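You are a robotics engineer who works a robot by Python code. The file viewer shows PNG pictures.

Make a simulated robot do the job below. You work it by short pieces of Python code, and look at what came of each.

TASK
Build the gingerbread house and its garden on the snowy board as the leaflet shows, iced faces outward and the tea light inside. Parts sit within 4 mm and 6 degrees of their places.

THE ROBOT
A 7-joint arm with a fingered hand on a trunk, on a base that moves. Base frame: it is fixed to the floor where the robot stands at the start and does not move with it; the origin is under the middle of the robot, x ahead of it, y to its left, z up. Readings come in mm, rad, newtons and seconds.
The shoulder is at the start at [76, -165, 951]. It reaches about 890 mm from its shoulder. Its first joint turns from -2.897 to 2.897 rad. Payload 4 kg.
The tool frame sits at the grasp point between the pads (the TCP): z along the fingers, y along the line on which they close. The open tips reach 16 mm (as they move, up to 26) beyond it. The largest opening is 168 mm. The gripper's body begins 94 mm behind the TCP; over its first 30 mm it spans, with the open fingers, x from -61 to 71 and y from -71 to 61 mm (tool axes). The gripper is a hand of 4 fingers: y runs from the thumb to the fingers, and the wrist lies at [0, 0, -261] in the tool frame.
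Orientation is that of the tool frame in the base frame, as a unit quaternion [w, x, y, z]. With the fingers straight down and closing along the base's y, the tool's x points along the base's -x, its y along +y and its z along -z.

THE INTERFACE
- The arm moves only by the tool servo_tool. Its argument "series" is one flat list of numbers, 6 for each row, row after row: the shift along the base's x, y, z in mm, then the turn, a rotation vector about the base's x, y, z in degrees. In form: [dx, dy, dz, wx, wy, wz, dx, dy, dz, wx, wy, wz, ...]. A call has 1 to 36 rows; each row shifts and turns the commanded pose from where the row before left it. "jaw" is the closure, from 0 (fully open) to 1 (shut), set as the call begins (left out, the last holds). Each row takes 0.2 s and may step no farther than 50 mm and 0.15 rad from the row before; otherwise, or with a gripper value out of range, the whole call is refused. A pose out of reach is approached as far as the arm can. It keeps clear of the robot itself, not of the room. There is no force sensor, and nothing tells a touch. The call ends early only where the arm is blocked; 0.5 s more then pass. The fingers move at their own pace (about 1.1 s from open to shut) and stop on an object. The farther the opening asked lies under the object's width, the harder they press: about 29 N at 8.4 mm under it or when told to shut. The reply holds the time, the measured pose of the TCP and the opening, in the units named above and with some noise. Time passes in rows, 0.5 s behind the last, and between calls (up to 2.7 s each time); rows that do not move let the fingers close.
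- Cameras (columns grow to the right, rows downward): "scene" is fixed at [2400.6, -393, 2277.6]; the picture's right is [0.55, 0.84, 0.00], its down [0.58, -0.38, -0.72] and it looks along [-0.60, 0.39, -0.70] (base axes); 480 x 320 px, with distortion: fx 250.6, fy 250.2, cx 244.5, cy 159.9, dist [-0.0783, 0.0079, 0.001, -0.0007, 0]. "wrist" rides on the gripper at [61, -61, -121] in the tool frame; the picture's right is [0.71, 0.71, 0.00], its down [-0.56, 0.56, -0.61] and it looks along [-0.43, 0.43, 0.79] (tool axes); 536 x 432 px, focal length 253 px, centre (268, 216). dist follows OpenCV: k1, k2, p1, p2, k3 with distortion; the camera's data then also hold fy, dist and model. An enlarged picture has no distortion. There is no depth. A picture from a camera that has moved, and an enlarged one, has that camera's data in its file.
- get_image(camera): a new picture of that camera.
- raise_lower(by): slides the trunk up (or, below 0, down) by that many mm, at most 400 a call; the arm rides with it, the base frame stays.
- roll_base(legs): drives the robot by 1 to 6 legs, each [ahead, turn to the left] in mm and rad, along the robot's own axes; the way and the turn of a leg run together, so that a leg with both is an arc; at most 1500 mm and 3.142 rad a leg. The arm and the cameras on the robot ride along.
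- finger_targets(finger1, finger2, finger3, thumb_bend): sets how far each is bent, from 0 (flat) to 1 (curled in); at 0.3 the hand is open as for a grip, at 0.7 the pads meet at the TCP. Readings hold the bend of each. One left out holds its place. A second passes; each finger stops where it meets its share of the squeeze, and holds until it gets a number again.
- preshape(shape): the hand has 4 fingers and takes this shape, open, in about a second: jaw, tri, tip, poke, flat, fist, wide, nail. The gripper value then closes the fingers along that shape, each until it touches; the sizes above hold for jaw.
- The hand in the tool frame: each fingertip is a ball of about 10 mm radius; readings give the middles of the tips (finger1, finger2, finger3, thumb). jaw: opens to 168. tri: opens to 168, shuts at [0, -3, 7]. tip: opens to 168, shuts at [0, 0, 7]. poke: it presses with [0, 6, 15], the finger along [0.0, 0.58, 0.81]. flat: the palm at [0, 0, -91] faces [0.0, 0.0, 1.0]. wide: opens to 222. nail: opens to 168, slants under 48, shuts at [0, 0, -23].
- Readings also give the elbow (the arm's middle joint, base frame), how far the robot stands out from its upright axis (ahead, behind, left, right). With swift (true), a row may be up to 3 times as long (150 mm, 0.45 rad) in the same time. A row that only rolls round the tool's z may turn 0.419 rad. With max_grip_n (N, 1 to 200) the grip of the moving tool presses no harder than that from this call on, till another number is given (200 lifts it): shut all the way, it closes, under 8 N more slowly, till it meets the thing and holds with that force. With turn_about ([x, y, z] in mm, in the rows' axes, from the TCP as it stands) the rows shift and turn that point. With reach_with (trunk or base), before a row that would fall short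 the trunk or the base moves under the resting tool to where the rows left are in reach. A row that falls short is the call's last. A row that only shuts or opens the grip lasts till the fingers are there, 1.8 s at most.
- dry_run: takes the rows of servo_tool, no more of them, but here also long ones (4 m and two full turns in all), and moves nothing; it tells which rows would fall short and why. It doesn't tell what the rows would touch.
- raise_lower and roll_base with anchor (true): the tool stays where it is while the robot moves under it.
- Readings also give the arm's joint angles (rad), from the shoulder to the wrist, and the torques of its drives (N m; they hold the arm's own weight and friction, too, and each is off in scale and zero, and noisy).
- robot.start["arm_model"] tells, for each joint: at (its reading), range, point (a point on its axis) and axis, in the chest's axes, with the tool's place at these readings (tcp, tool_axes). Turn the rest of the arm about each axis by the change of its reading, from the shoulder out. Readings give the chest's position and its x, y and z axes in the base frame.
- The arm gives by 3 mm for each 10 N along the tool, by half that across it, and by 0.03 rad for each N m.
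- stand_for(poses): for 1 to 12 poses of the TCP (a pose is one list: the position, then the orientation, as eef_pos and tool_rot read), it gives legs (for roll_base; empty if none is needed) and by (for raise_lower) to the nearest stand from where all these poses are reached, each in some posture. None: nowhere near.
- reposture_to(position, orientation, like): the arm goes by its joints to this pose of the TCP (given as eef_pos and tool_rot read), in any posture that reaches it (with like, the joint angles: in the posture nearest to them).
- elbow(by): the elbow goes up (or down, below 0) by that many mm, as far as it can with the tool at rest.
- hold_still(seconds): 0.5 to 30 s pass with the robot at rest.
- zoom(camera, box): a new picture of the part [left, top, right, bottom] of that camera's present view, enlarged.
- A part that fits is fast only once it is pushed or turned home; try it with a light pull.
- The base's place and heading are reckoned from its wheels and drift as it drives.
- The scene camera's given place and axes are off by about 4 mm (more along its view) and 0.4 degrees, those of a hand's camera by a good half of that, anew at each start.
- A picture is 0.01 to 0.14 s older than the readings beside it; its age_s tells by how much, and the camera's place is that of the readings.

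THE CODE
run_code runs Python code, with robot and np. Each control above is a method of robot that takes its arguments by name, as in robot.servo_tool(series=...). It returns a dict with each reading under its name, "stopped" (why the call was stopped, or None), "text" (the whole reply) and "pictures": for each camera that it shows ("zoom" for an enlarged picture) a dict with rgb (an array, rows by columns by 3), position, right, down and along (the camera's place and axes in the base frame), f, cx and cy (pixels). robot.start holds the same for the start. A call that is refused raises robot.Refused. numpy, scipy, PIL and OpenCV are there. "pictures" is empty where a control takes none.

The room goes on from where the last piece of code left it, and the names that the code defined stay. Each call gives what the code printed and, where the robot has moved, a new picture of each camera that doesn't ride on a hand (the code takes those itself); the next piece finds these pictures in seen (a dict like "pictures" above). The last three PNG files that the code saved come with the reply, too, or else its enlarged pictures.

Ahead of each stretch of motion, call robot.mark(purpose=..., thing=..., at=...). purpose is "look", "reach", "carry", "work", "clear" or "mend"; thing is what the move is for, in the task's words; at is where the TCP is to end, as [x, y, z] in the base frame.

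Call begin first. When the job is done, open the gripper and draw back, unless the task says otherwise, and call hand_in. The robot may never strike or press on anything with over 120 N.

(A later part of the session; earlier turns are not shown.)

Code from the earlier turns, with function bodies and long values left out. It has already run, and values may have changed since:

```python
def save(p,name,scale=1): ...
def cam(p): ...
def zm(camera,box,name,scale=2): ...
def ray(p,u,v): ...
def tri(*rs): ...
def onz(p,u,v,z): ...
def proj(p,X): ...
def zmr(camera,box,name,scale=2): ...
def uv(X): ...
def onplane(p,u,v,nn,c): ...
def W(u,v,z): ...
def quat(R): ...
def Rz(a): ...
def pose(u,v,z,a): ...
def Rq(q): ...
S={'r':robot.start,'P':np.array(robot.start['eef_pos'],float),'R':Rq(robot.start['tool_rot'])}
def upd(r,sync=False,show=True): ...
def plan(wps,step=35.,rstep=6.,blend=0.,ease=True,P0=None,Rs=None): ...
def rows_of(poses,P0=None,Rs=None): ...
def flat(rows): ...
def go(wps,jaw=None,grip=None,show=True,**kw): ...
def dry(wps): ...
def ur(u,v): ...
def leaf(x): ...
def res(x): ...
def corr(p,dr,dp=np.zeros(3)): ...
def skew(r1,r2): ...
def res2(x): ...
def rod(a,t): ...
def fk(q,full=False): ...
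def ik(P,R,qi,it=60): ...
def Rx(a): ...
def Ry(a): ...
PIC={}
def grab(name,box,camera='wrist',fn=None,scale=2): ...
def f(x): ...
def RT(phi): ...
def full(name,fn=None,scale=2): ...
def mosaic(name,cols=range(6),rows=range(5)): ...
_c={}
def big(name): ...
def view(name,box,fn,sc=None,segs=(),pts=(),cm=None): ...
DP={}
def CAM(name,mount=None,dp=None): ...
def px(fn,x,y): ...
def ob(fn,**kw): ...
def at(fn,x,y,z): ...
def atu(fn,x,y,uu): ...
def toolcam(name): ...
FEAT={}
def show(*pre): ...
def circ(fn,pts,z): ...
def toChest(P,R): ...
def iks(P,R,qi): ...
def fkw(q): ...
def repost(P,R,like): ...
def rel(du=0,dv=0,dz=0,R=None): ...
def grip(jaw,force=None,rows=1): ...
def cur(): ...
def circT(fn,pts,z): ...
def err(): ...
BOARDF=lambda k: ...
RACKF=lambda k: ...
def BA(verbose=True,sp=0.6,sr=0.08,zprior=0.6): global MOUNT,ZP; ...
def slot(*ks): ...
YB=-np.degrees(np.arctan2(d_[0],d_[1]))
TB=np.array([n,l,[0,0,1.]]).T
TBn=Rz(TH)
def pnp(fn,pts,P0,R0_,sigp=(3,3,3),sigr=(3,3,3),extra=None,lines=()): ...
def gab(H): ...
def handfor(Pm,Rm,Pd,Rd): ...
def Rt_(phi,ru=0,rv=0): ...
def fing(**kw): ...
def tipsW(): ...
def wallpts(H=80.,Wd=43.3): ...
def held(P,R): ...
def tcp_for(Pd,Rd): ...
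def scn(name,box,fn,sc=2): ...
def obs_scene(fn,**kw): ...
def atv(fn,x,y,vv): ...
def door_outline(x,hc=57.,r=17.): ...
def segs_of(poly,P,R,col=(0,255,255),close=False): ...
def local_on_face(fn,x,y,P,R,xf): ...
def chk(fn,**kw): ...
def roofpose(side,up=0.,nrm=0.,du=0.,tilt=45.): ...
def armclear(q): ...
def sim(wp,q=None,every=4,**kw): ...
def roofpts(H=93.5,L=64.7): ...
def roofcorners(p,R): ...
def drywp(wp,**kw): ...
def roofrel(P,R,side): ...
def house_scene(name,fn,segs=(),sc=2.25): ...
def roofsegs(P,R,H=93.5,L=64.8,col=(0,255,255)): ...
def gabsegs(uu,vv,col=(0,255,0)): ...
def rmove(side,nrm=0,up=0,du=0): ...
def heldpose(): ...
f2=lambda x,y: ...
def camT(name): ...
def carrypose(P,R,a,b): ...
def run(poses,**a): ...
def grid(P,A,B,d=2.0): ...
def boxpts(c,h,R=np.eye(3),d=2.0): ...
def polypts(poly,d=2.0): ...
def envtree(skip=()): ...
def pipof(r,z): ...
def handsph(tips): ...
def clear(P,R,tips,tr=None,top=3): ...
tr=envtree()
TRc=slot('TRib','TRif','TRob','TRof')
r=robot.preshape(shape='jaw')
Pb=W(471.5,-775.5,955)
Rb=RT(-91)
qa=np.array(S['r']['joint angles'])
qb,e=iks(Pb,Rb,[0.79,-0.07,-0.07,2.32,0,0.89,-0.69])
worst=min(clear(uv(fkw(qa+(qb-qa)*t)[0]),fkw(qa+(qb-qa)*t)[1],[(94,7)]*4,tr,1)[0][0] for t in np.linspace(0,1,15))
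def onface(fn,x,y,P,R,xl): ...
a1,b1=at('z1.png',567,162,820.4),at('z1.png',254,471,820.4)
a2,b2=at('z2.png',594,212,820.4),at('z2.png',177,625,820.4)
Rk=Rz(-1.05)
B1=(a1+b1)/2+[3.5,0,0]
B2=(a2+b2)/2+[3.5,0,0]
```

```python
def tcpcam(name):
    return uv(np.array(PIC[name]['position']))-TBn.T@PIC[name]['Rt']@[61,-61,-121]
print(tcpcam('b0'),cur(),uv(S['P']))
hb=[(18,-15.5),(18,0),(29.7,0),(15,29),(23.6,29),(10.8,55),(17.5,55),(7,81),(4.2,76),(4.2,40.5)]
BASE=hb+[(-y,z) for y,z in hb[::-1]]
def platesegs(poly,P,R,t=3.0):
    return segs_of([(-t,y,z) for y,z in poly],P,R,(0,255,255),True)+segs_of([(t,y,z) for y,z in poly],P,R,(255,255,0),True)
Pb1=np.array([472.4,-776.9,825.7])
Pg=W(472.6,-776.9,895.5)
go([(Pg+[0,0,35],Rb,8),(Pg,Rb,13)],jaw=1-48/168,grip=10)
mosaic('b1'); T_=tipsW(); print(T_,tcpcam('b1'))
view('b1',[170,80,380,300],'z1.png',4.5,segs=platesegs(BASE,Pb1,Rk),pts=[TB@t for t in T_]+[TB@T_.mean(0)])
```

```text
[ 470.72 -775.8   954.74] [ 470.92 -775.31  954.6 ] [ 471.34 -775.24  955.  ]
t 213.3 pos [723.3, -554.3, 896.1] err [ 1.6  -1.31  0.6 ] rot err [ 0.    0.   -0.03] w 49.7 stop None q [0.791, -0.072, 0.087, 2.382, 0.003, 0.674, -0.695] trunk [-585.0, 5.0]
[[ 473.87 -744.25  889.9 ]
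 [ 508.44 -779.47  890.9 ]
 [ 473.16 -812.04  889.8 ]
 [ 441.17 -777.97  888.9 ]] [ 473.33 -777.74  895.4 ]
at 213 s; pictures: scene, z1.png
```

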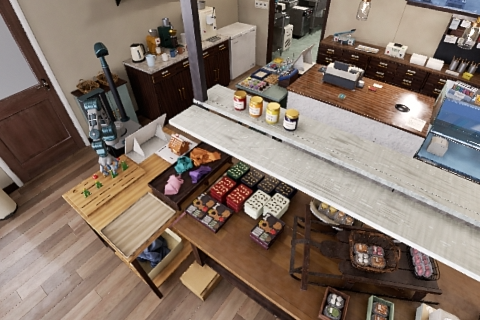

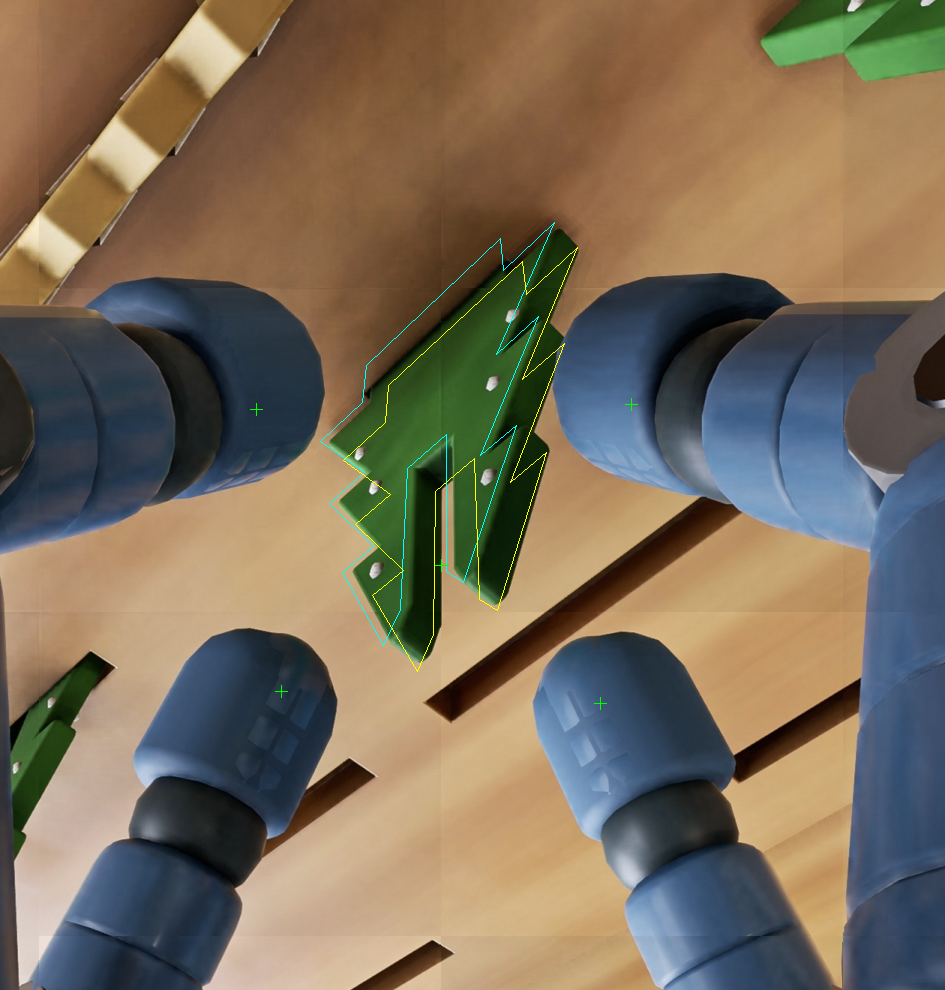

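```python
go([rel(-0.4,1.2,0)],ease=False)
grip(1.0,10,rows=1)
mosaic('b2'); T_=tipsW(); print(T_,tcpcam('b2'))
view('b2',[190,100,360,280],'z1.png',5.5,segs=platesegs(BASE,Pb1,Rk))
```

```text
t 213.9 pos [721.4, -551.8, 895.4] err [ 0.51  0.22 -0.1 ] rot err [-0.16 -0.03 -0.03] w 47.6 stop None q [0.787, -0.072, 0.087, 2.391, 0.003, 0.665, -0.689] trunk [-585.0, 5.0]
t 216.3 pos [721.3, -552.0, 895.6] err [0.41 0.02 0.1 ] rot err [-0.16 -0.03 -0.03] w 10.2 stop None q [0.787, -0.072, 0.086, 2.391, 0.003, 0.665, -0.691] trunk [-585.0, 5.0]
   tips [[21.3, 0.4, 6.6], [0.2, 10.2, 6.7], [-20.6, 0.1, 6.5], [0.2, -9.2, 6.4]] [0.65, 0.7, 0.64, 0.69]
[[ 473.2  -754.31  888.94]
 [ 482.62 -775.58  888.89]
 [ 472.16 -796.19  889.16]
 [ 463.23 -775.23  889.2 ]] [ 471.48 -776.31  894.24]
at 216 s; pictures: scene, z1.png
```

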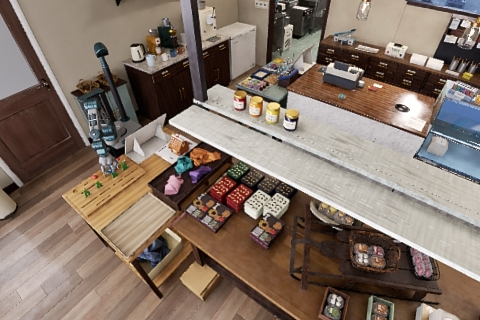

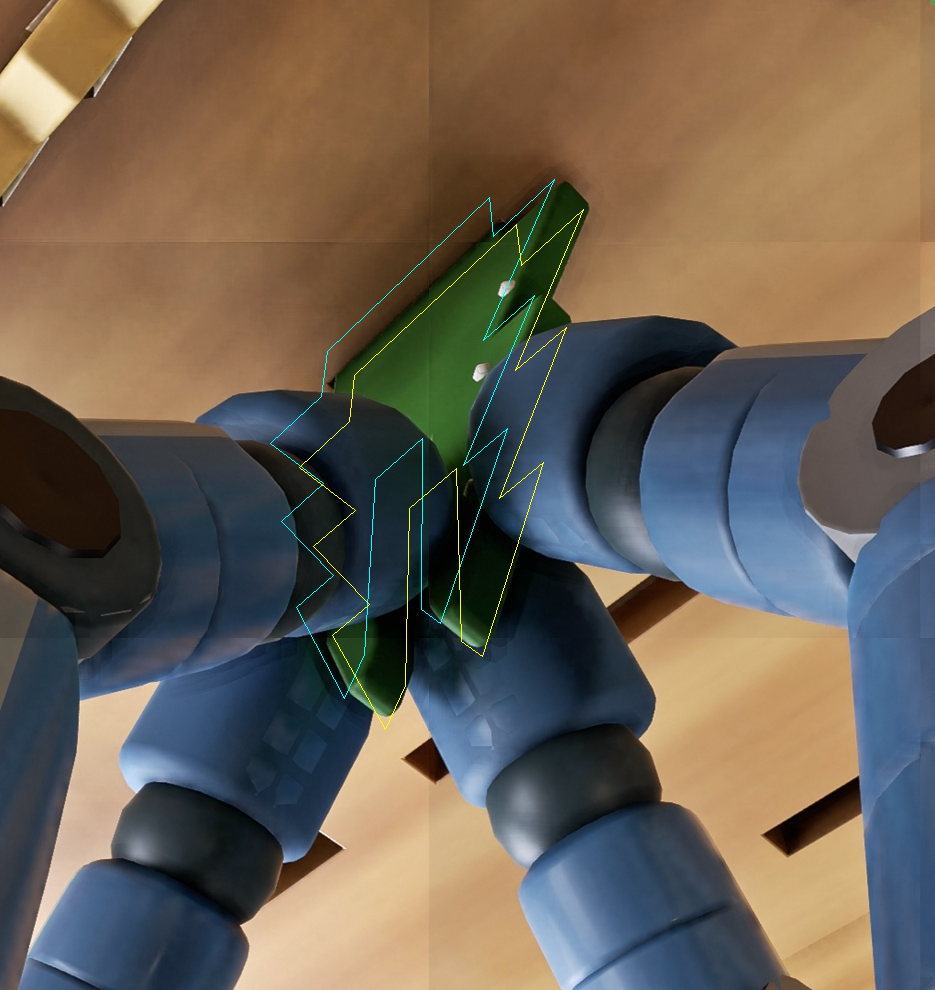

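```python
Pm=np.array([472.4,-776.4,825.7])+(cur()-tcpcam('b2'))*0; Rm=Rk
S['hp']=PIC['b2']['Rt'].T@TB@(np.array([472.9,-776.4,825.7])-tcpcam('b2')); S['hR']=PIC['b2']['Rt'].T@TBn@Rk; print(S['hp'])
Rd=Rz(90+YB); Pd=np.array([TRc[0],TRc[1],825.3+17+6]); Ph,Rh=tcp_for(Pd,Rd); print(uv(Ph))
wp=[(S['P']+[0,0,20],S['R'],8),(S['P']+W(5,0,70),S['R'],28),(W(570,-735,990),RT(-68)),(W(675,-520,975),RT(-20)),(Ph+W(0,-14,32),Rh),(Ph,Rh,14)]
def pathclear(wp,tips,tr,**kw):
    L=[(clear(uv(p_),R_,tips,tr,1)[0],uv(p_).round()) for p_,R_ in plan(wp,**kw)]; print('min clearance',min(L,key=lambda x:x[0][0]))
sim(wp,every=4,blend=1.0); pathclear(wp,[(25,7),(13,7),(25,7),(13,7)],tr,blend=1.0); r=drywp(wp,blend=1.0)
```

```text
[ 0.13  1.45 68.54]
[ 689.84 -370.24  916.84]
0 [ 472.04 -775.44  897.26] [ 0.79 -0.07  0.08  2.39 -0.    0.67 -0.69] 0.0 leaflet 196
4 [ 476.88 -774.56  944.06] [ 0.85 -0.19 -0.03  2.32 -0.    0.86 -0.64] 0.0 leaflet 205
8 [ 552.07 -740.65  984.84] [ 0.75 -0.27  0.04  2.07 -0.    1.03 -0.78] 0.0 leaflet 191
12 [ 611.38 -649.64  984.06] [ 0.61 -0.39  0.1   2.   -0.    1.04 -0.92] 0.0 leaflet 171
16 [ 661.74 -545.7   976.68] [ 0.46 -0.49  0.22  1.87 -0.    1.05 -1.08] 0.0 leaflet 160
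20 [ 685.67 -421.68  955.84] [ 0.29 -0.58  0.36  1.76  0.    1.02 -1.17] 0.0 leaflet 148
24 [ 689.84 -371.47  919.67] [ 0.22 -0.6   0.47  1.73  0.    0.94 -1.17] 0.0 leaflet 141
end [ 689.84 -370.24  916.84] [ 0.22 -0.6   0.47  1.73  0.    0.93 -1.17] 0.0 141
min clearance ((np.float64(22.4), 'f2 dist 0.1', 'roof-1'), array([ 690., -370.,  917.]))
26 rows
every row is in reach
at 216 s; pictures: scene
```

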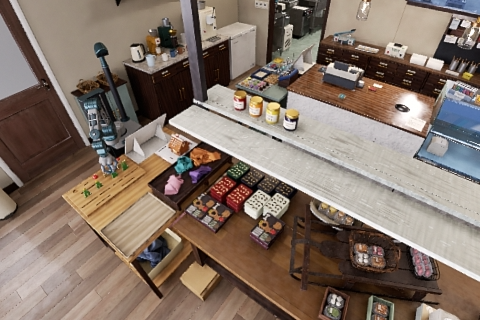

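```python
S['hp']=np.array([0.1,0.5,69.3]); Ph,Rh=tcp_for(Pd,Rd)
wp=[(S['P']+[0,0,20],S['R'],8),(S['P']+W(5,0,70),S['R'],28),(W(570,-735,990),RT(-68)),(W(675,-520,975),RT(-20)),(Ph+W(0,-14,32),Rh),(Ph,Rh,14)]
robot.mark(purpose='carry',thing='first tree base',at=(Ph-[0,0,22]).round().tolist())
go(wp,blend=1.0)
print(cur(),uv(np.array(S['r']['elbow'])),S['r']['fingertips'])
def heldcam(name):
    Rt=TBn.T@PIC[name]['Rt']; return tcpcam(name)+Rt@S['hp'],Rt@S['hR']
mosaic('b3'); P_,R_=heldcam('b3'); print(P_)
view('b3',[190,100,360,280],'z1.png',5.5,segs=platesegs(BASE,P_,R_))
view('b3',[235,110,315,190],'z2.png',12)
house_scene('s9','z3.png'); view('s9',[60,160,260,320],'z3.png',5)
```

```text
t 222.0 pos [777.0, -95.0, 919.1] err [ 0.14 -0.51  1.5 ] rot err [-0.04 -0.42 -0.02] w 10.1 stop None q [0.152, -0.51, 0.445, 1.772, 0.005, 0.922, -1.196] trunk [-585.0, 5.0]
[ 689.77 -369.81  919.1 ] [ 454.47 -457.01 1322.5 ] [[21.3, 0.4, 6.6], [-0.1, 8.3, 7.0], [-20.6, 0.1, 6.5], [0.2, -9.2, 6.4]]
[ 690.65 -367.81  847.76]
at 222 s; pictures: scene, z1.png, z2.png, z3.png
```

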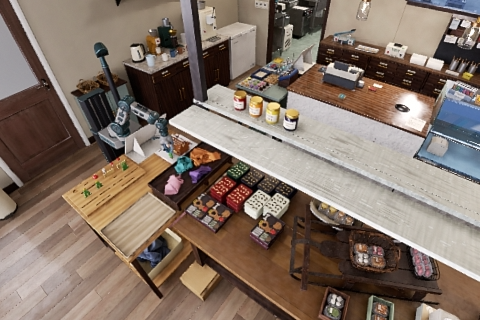

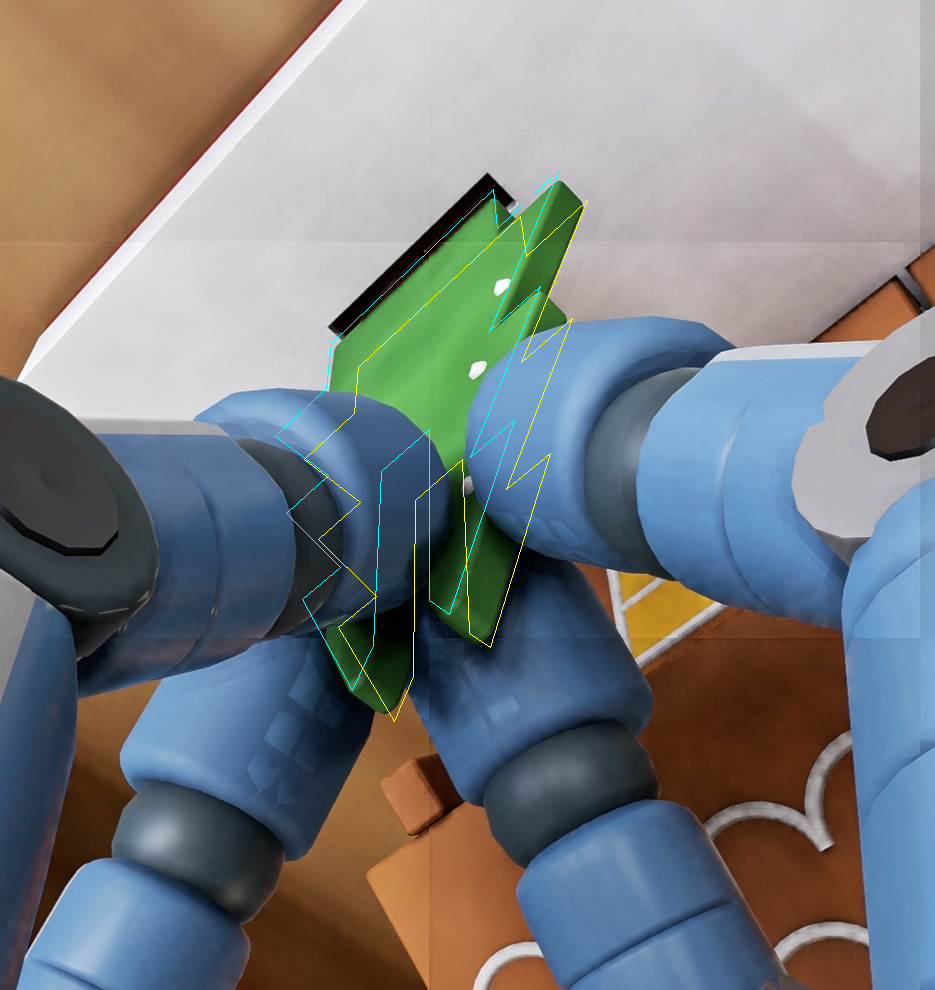

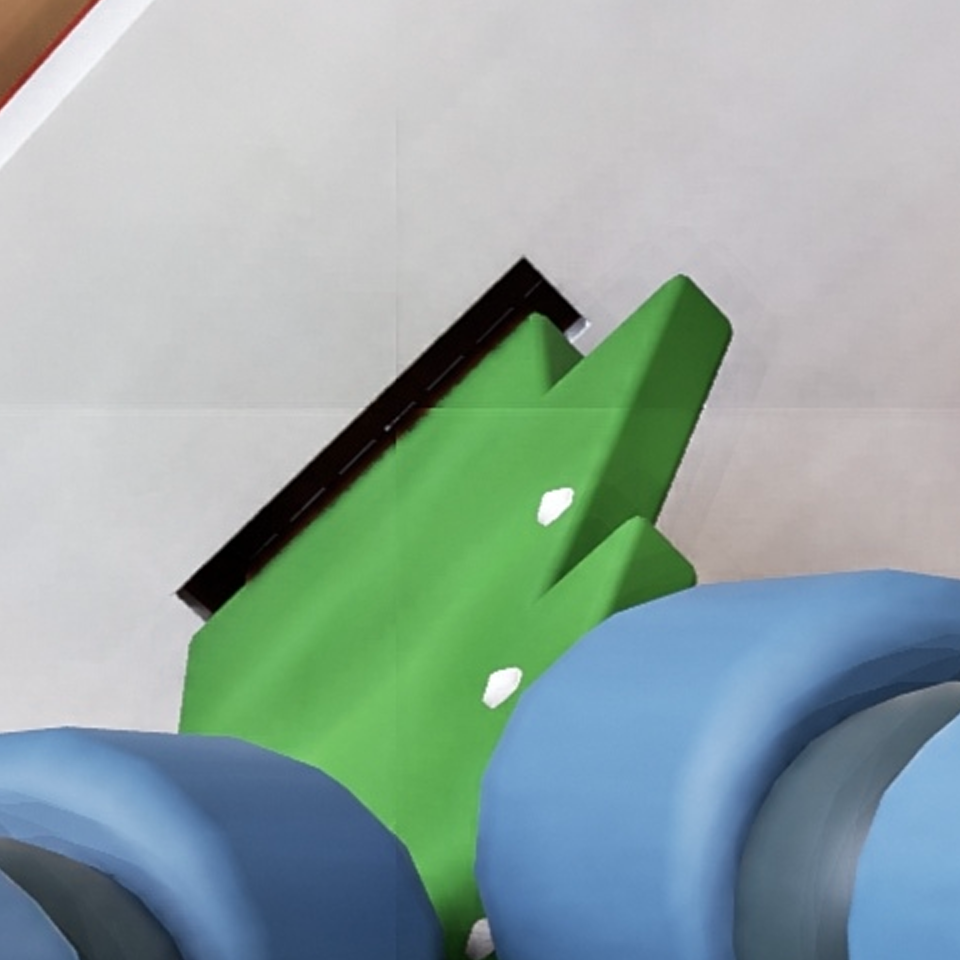

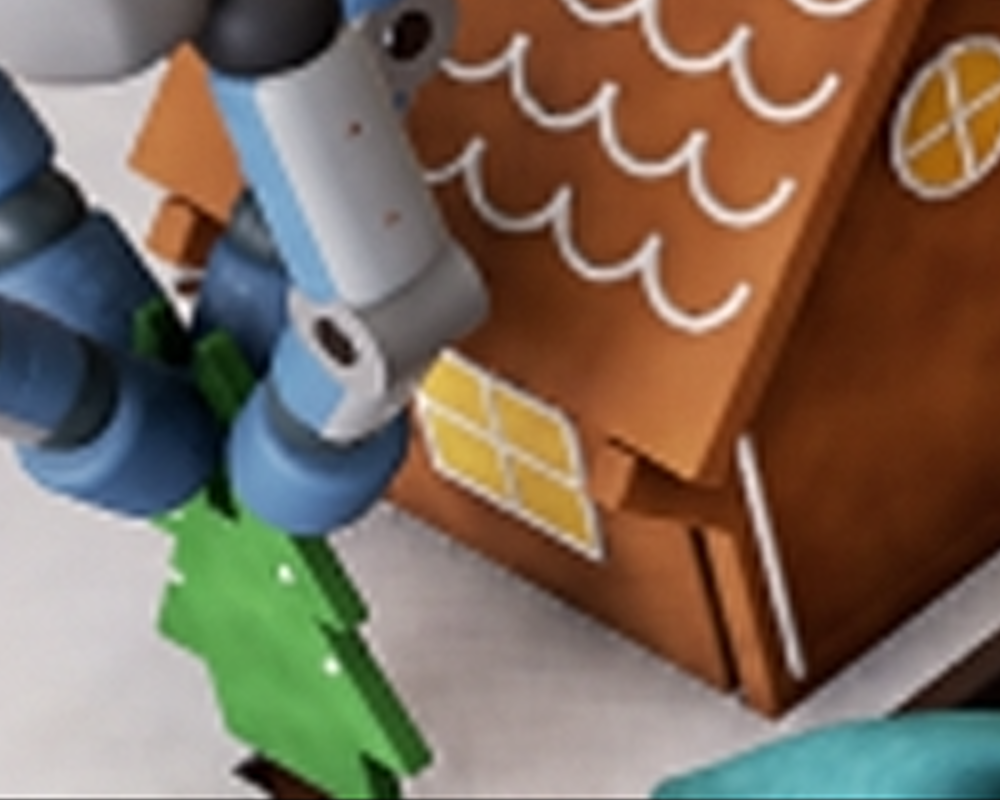

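```python
def scene_at(name,X,fn,w=30,sc=2.25):
    "scene close-up around table point X, with the calibrated pose"
    c=dict(PIC['s9']); 
    p0=robot.start['pictures']['scene']; Xb=TB@np.array(X,float); d=Xb-np.array(p0['position']); x=d@np.array(p0['right'])/(d@np.array(p0['along'])); y=d@np.array(p0['down'])/(d@np.array(p0['along']))
    r2=x*x+y*y; k=1-0.0783*r2+0.0079*r2*r2; cx_,cy_=244.5+250.6*x*k,159.9+250.2*y*k
    p=dict(robot.zoom(camera='scene',box=[cx_-w/2,cy_-w/3,cx_+w/2,cy_+w/3])['pictures']['zoom']); p['scene']=True; PIC[name]=p; _c.pop(name,None); DP[name]=DP['s1']
    view(name,[0,0,480,320],fn,sc); return p
scene_at('s11',[690,-369,845],'z3.png',w=18)
for k,p in dict(of=(524,257),ob=(177,594),inf=(590,324)).items(): print(k,at('z2.png',*p,825.3))
print({k:uv(FEAT[k]) for k in ('TRof','TRob','TRif','TRib')})
for k,p in dict(tabN=(536,311),tabF=(189,640),tabtop=(546,395),foot=(680,272),t2=(638,514),n1=(538,602),dot1=(555,505),dot2=(502,687)).items(): print(k,onface('z2.png',*p,P_,R_,-3).round(1))
```

```text
of [ 672.97 -371.1   825.3 ]
ob [ 709.49 -371.28  825.3 ]
inf [ 672.99 -364.24  825.3 ]
{'TRof': array([ 671.69, -372.25,  824.87]), 'TRob': array([ 708.56, -372.49,  824.84]), 'TRif': array([ 671.72, -365.41,  824.83]), 'TRib': array([ 708.64, -365.62,  824.9 ])}
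tabN [ -3.   18.1 -12.1]
tabF [ -3.  -16.8 -12.3]
tabtop [-3.  18.2  3. ]
foot [-3.  29.6  3.3]
t2 [-3.  23.8 30.3]
n1 [-3.  16.1 30.1]
dot1 [-3.  18.  19.8]
dot2 [-3.  12.9 36.4]
at 222 s; pictures: z3.png
```

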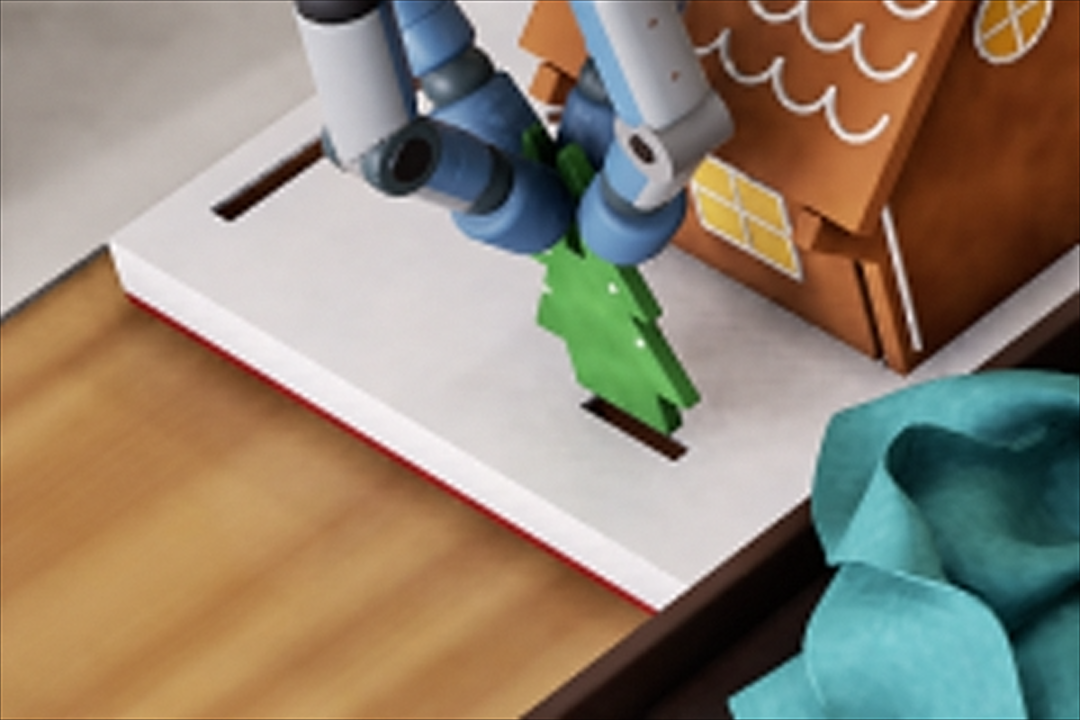

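```python
view('s11',[245,155,325,215],'z3.png',13)
def ray(fn,x,y):
    nme,u_,v_=px(fn,x,y); c=CAM(nme); d=c['along']+(u_-c['cx'])/c['f']*c['right']+(v_-c['cy'])/c['f']*c['down']; d=uv(d); return uv(c['position']),d/np.linalg.norm(d)
def tri(*rays):
    A=np.zeros((3,3));b=np.zeros(3)
    for o,d in rays: M=np.eye(3)-np.outer(d,d); A+=M; b+=M@o
    X=np.linalg.solve(A,b); return X,[round(float(np.linalg.norm(np.cross(X-o,d))),2) for o,d in rays]
def relray(fn,pt,ref,zref=825.3):
    "ray through pt with the origin moved to the reference pixel's spot on the board"
    o,d=ray(fn,*pt); return o-at(fn,*ref,zref),d
```

```text
at 222 s; pictures: z3.png
```

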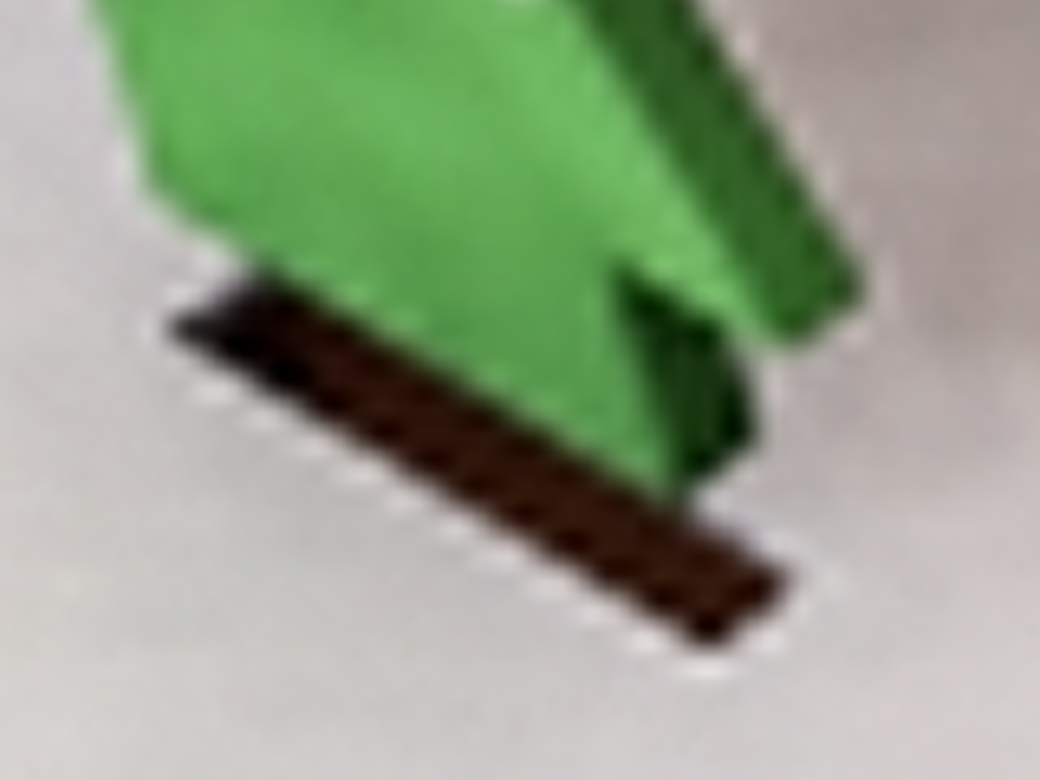

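```python
print(tri(relray('z3.png',(678,510),(712,655)),relray('z2.png',(189,640),(177,594))))
print(tri(relray('z3.png',(150,190),(160,326)),relray('z2.png',(536,311),(524,257))))
print(at('z3.png',712,655,825.3),at('z3.png',160,326,825.3),at('z3.png',798,576,825.3))
```

```text
Traceback (most recent call last):
  File "code23", line 14, in at
    nme,u_,v_=px(fn,x,y); return uv(onz(CAM(nme),u_,v_,z))
                                    ~~~^^^^^^^^^^^^^^^^^^
  File "code3", line 11, in onz
    o,d=ray(p,u,v); return o+d*(z-o[2])/d[2]
        ~~~^^^^^^^
  File "code157", line 3, in ray
    nme,u_,v_=px(fn,x,y); c=CAM(nme); d=c['along']+(u_-c['cx'])/c['f']*c['right']+(v_-c['cy'])/c['f']*c['down']; d=uv(d); return uv(c['position']),d/np.linalg.norm(d)
              ~~^^^^^^^^
  File "code22", line 44, in px
    nme,l_,t_,sc=VIEW[fn]; return nme,l_+x/sc,t_+y/sc
                 ~~~~^^^^
TypeError: unhashable type: 'dict'
at 222 s; pictures: none, as the robot has not moved
```

```python
import linecache,ast
src=''.join(linecache.getlines('code3')); 
for nd in ast.parse(src).body:
    if isinstance(nd,ast.FunctionDef) and nd.name=='ray': code_=ast.get_source_segment(src,nd); print(code_); exec(code_,globals())
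def pray(fn,x,y):
    nme,u_,v_=px(fn,x,y); o,d=ray(CAM(nme),u_,v_); d=uv(d); return uv(o),d/np.linalg.norm(d)
def relray(fn,pt,ref,zref=825.3):
    o,d=pray(fn,*pt); return o-at(fn,*ref,zref),d
# was 'tri' an older helper?
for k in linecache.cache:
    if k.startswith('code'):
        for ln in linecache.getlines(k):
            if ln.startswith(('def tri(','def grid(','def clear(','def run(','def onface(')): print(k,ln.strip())
print(tri(relray('z3.png',(678,510),(712,655)),relray('z2.png',(189,640),(177,594))))
print(tri(relray('z3.png',(150,190),(160,326)),relray('z2.png',(536,311),(524,257))))
print(at('z3.png',712,655,825.3),at('z3.png',160,326,825.3),at('z3.png',798,576,825.3))
```

```text
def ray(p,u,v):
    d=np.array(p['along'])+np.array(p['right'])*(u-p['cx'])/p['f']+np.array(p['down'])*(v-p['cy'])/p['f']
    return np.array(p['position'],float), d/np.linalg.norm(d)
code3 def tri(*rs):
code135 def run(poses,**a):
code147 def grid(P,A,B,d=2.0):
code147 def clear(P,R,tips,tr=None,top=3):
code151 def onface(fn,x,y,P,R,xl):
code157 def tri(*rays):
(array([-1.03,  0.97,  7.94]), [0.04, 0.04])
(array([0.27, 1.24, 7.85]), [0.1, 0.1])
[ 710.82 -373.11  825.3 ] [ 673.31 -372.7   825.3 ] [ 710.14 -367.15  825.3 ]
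at 222 s; pictures: none, as the robot has not moved
```

```python
go([rel(0.5,-0.5,-6.0)],step=3)
mosaic('b4',cols=range(2,4),rows=range(1,3)); view('b4',[235,110,315,190],'z2.png',12)
scene_at('s11',[690,-369,845],'z3.png',w=18); view('s11',[245,155,325,215],'z3.png',13)
```

```text
t 223.4 pos [777.4, -95.5, 911.6] err [-0.1  -0.73 -0.  ] rot err [ 0.05 -0.29 -0.02] w 10.1 stop None q [0.154, -0.51, 0.461, 1.773, 0.005, 0.904, -1.196] trunk [-585.0, 5.0]
at 223 s; pictures: scene, z2.png, z3.png
```

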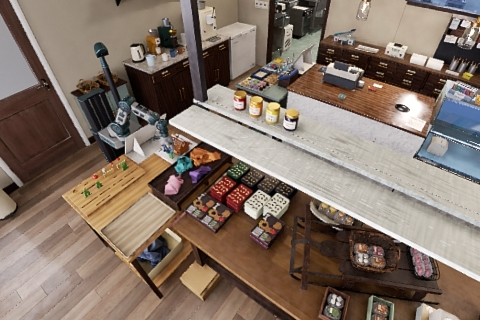

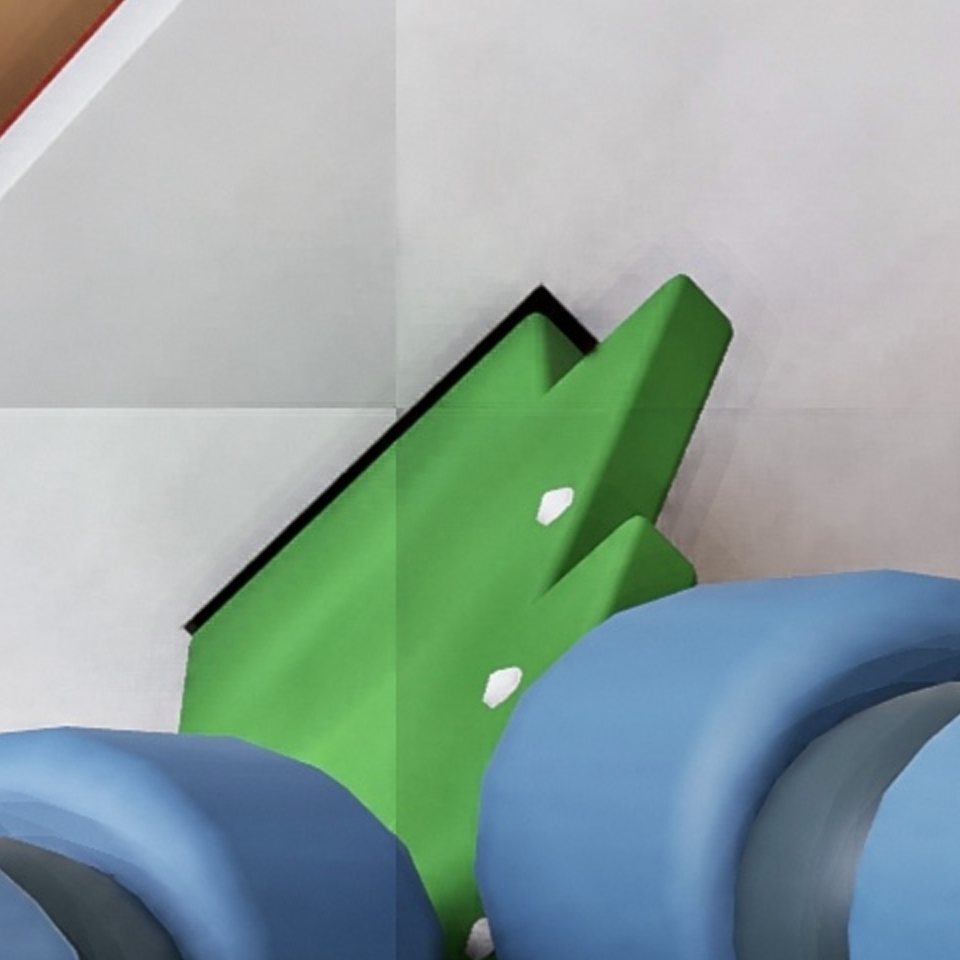

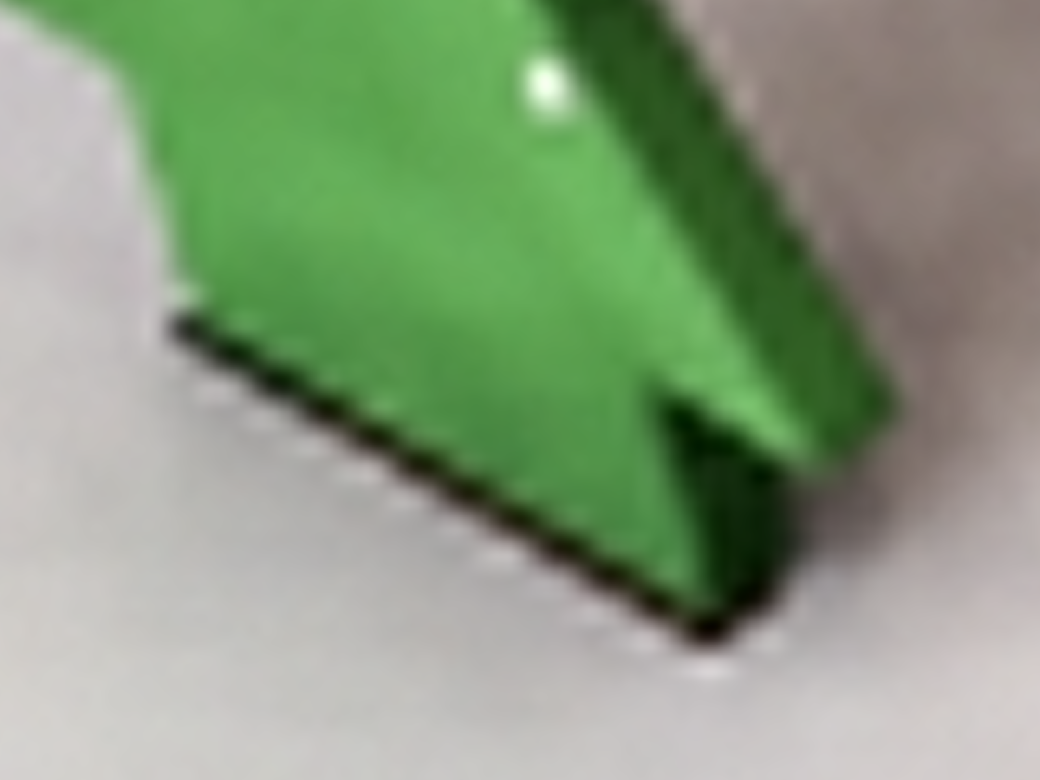

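```python
A_=tri(relray('z3.png',(708,620),(712,655)),relray('z2.png',(189,640),(183,627)))
B_=tri(relray('z3.png',(180,286),(160,326)),relray('z2.png',(536,311),(541,285)))
print(A_,B_)
du=-(A_[0][0]+B_[0][0])/2; dv=0.62-(A_[0][1]+B_[0][1])/2; h_=(A_[0][2]+B_[0][2])/2; print(du,dv,h_)
if abs(du)<0.8 and abs(dv)<0.6:
    go([rel(du*0.7,dv*0.7,-1.0),rel(du*0.7,dv*0.7,-h_-7)],step=2.5)
    mosaic('b5',cols=range(2,4),rows=range(1,4)); view('b5',[200,110,330,250],'z2.png',7)
    scene_at('s11',[690,-369,845],'z3.png',w=18)
```

```text
(array([-0.25,  0.49,  1.75]), [0.03, 0.03]) (array([1.04, 0.67, 2.38]), [0.28, 0.28])
-0.3909314789229842 0.03990023293985301 2.0645820943598325
t 225.1 pos [776.8, -95.1, 901.7] err [-0.44 -0.25 -0.84] rot err [ 0.05 -0.29 -0.02] w 10.2 stop None q [0.152, -0.51, 0.48, 1.778, 0.005, 0.878, -1.196] trunk [-585.0, 5.0]
at 225 s; pictures: scene, z2.png, z3.png
```

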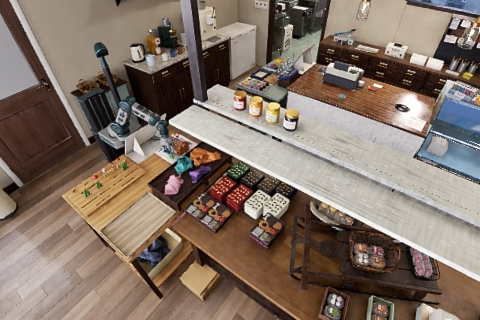

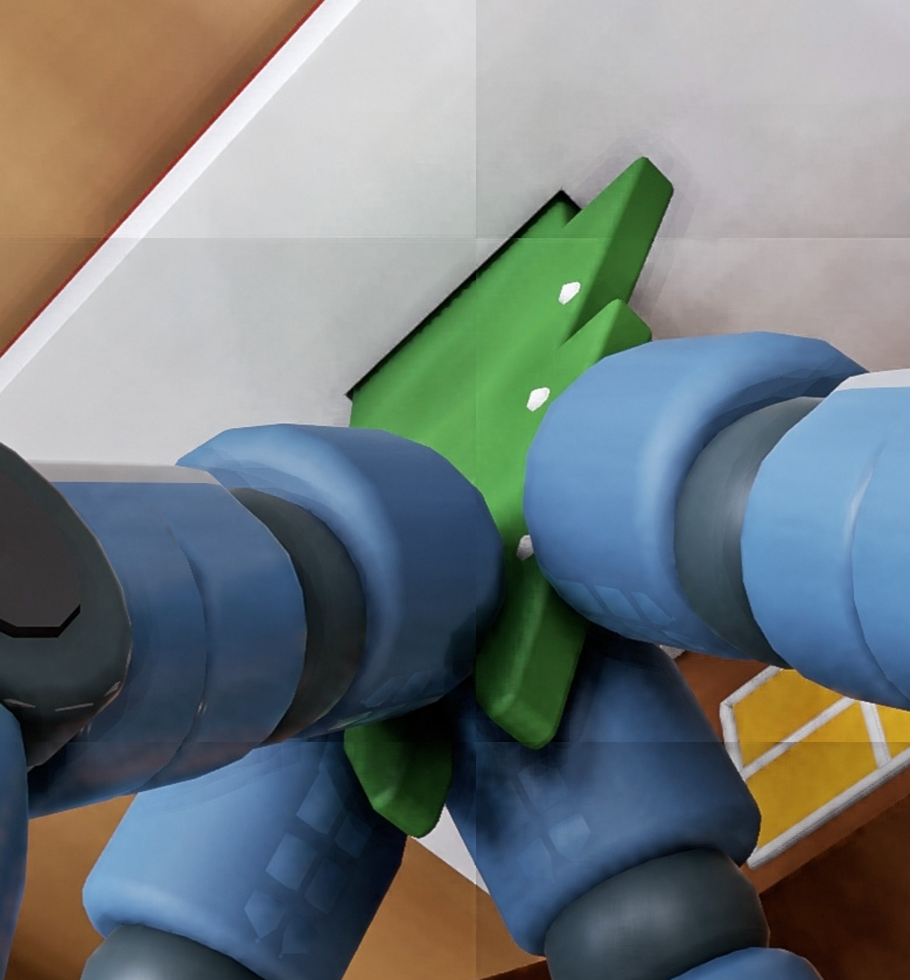

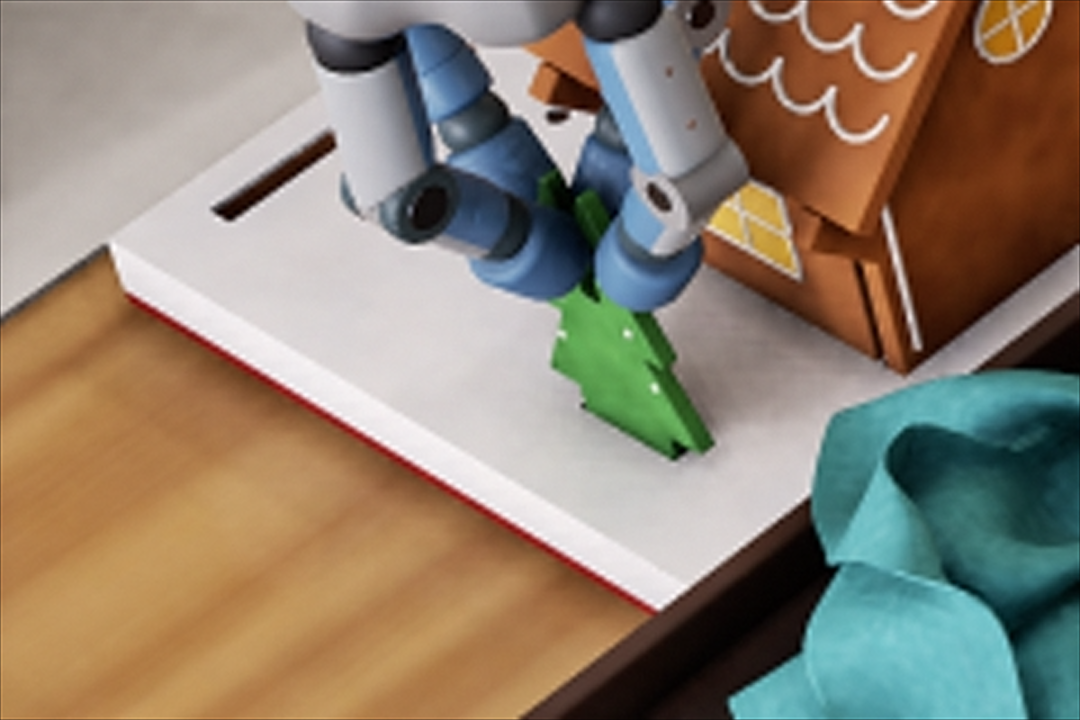

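```python
go([rel(0,0,-8.0)],step=3)
mosaic('b6',cols=range(2,4),rows=range(1,4)); view('b6',[200,110,330,250],'z2.png',7)
scene_at('s11',[690,-369,845],'z3.png',w=18)
print(clear(cur(),S['R'],[(29,7),(17,7),(29,7),(20,7)],tr))
```

```text
t 226.7 pos [776.7, -94.9, 895.0] err [-0.54 -0.05  0.46] rot err [ 0.14 -0.16 -0.02] w 10.2 stop None q [0.154, -0.51, 0.494, 1.785, 0.005, 0.857, -1.196] trunk [-585.0, 5.0]
[(np.float64(6.2), 'f2 dist 0.2', 'roof-1'), (np.float64(25.8), 'f3 dist 0.1', 'gables'), (np.float64(30.9), 'f1 dist 0.1', 'roof-1')]
at 227 s; pictures: scene, z2.png, z3.png
```

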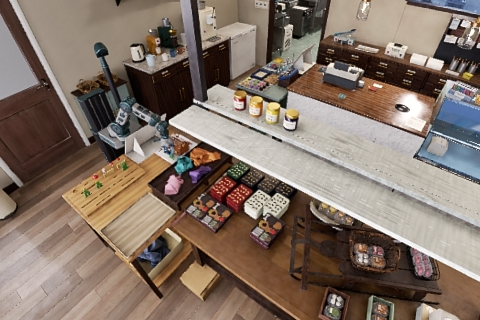

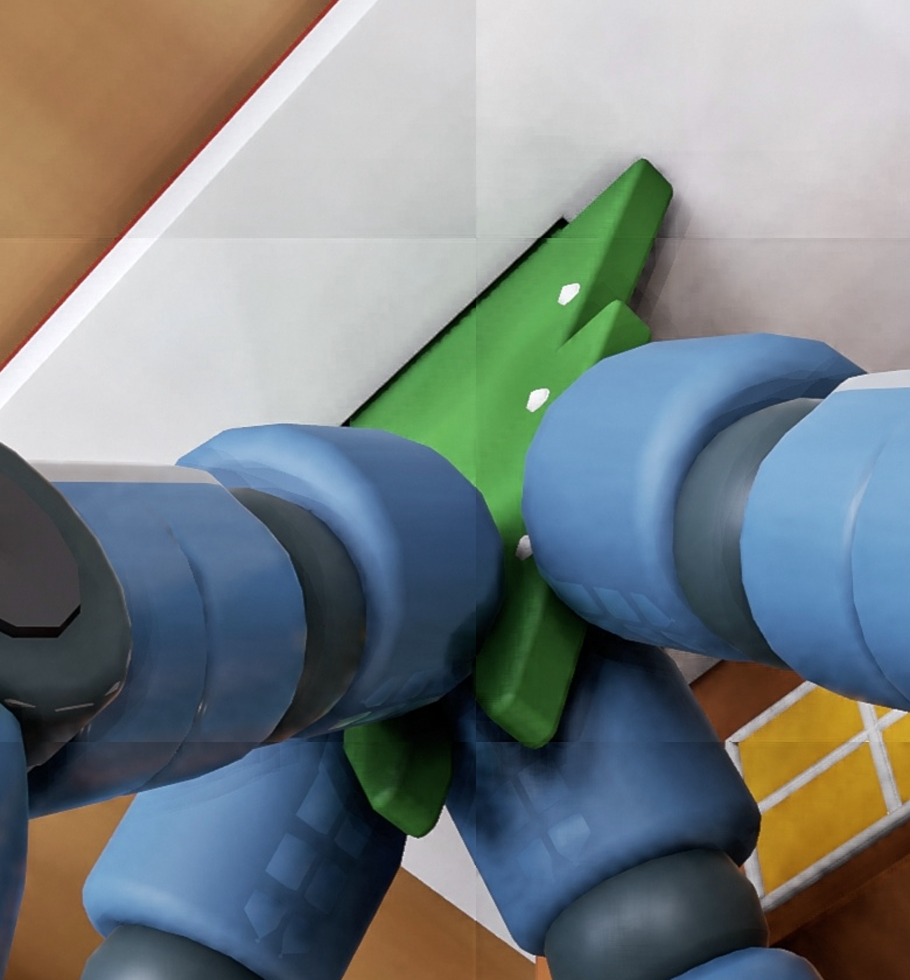

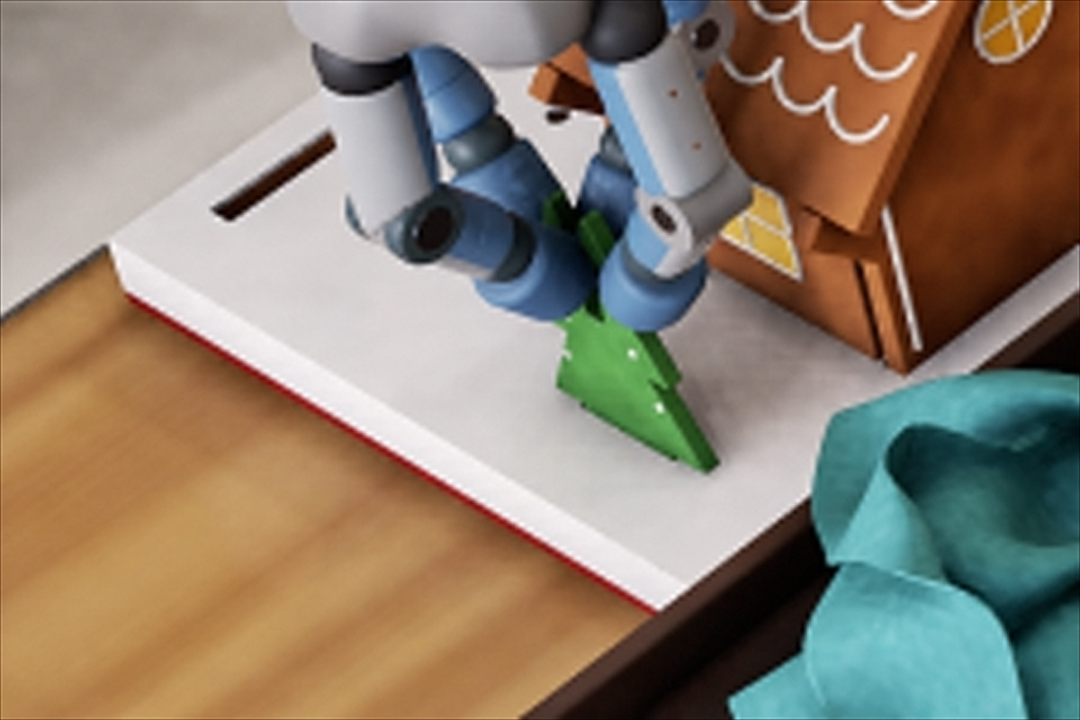

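```python
robot.mark(purpose='clear',thing='first tree base',at=(S['P']+[0,0,50]).round().tolist())
fing(finger1=0.60,finger2=0.665,finger3=0.60,thumb_bend=0.64)
mosaic('b7',cols=range(2,4),rows=range(1,4)); view('b7',[200,110,330,250],'z2.png',7)
```

```text
t 227.8 pos [776.7, -94.9, 895.1] err [-0.54 -0.05  0.56] rot err [ 0.14 -0.16 -0.13] w 21.6 stop None q [0.154, -0.51, 0.492, 1.785, 0.005, 0.857, -1.196] trunk [-585.0, 5.0]
   tips [[29.8, 0.0, 6.2], [-0.2, 17.0, 7.5], [-29.9, -0.9, 6.6], [-0.3, -20.4, 6.5]] [0.6, 0.66, 0.6, 0.64]
at 228 s; pictures: scene, z2.png
```

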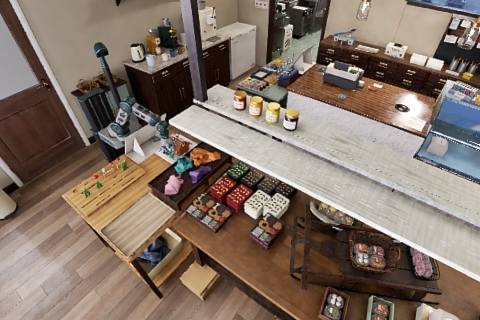

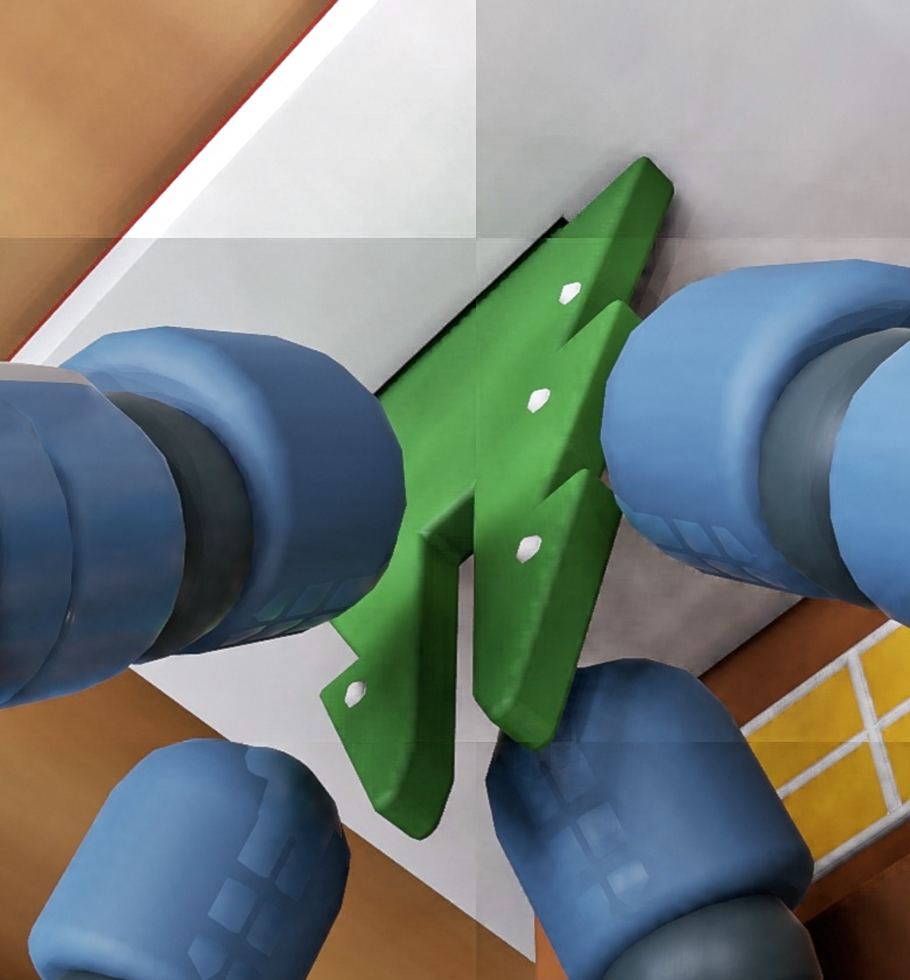

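```python
Pb2=np.array([474.2,-676.6,825.7]); Pg=W(474.0,-676.2,895.5)
wpA=[(S['P']+[0,0,42],S['R'],14),(W(680,-430,965),RT(-8))]
wpB=[(W(620,-620,975),RT(-55)),(Pg+W(15,-5,68),RT(-88)),(Pg+[0,0,42],Rb,25),(Pg,Rb,13)]
pathclear(wpA+wpB,[(34,7)]*4,tr,blend=0.7)
robot.mark(purpose='reach',thing='second tree base',at=Pg.round().tolist())
go(wpA,blend=0.5)
go(wpB,jaw=1-48/168,grip=10,blend=0.7)
mosaic('c1'); T_=tipsW(); print(T_,tcpcam('c1'))
view('c1',[170,80,380,300],'z1.png',4.5,segs=platesegs(BASE,Pb2,Rk),pts=[TB@t for t in T_]+[TB@T_.mean(0)])
scene_at('s11',[690,-369,865],'z3.png',w=18)
```

```text
min clearance ((np.float64(-5.1), 'f2 dist 0.1', 'roof-1'), array([ 690., -370.,  898.]))
t 229.6 pos [789.7, -154.9, 966.1] err [ 0.28 -0.3   1.1 ] rot err [-0.23 -0.03 -0.13] w 22.3 stop None q [0.227, -0.468, 0.298, 1.806, 0.002, 1.038, -1.178] trunk [-585.0, 5.0]
t 234.0 pos [685.3, -457.6, 895.2] err [-1.25  1.03 -0.3 ] rot err [-0.1  -0.35  0.39] w 49.0 stop None q [0.869, -0.579, -0.056, 2.564, 0.002, 0.628, -0.269] trunk [-585.0, 5.0]
[[ 472.64 -640.69  888.17]
 [ 506.57 -675.04  888.97]
 [ 472.41 -708.67  889.73]
 [ 438.68 -674.22  889.83]] [ 474.16 -674.5   894.34]
at 234 s; pictures: scene, z1.png, z3.png
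```

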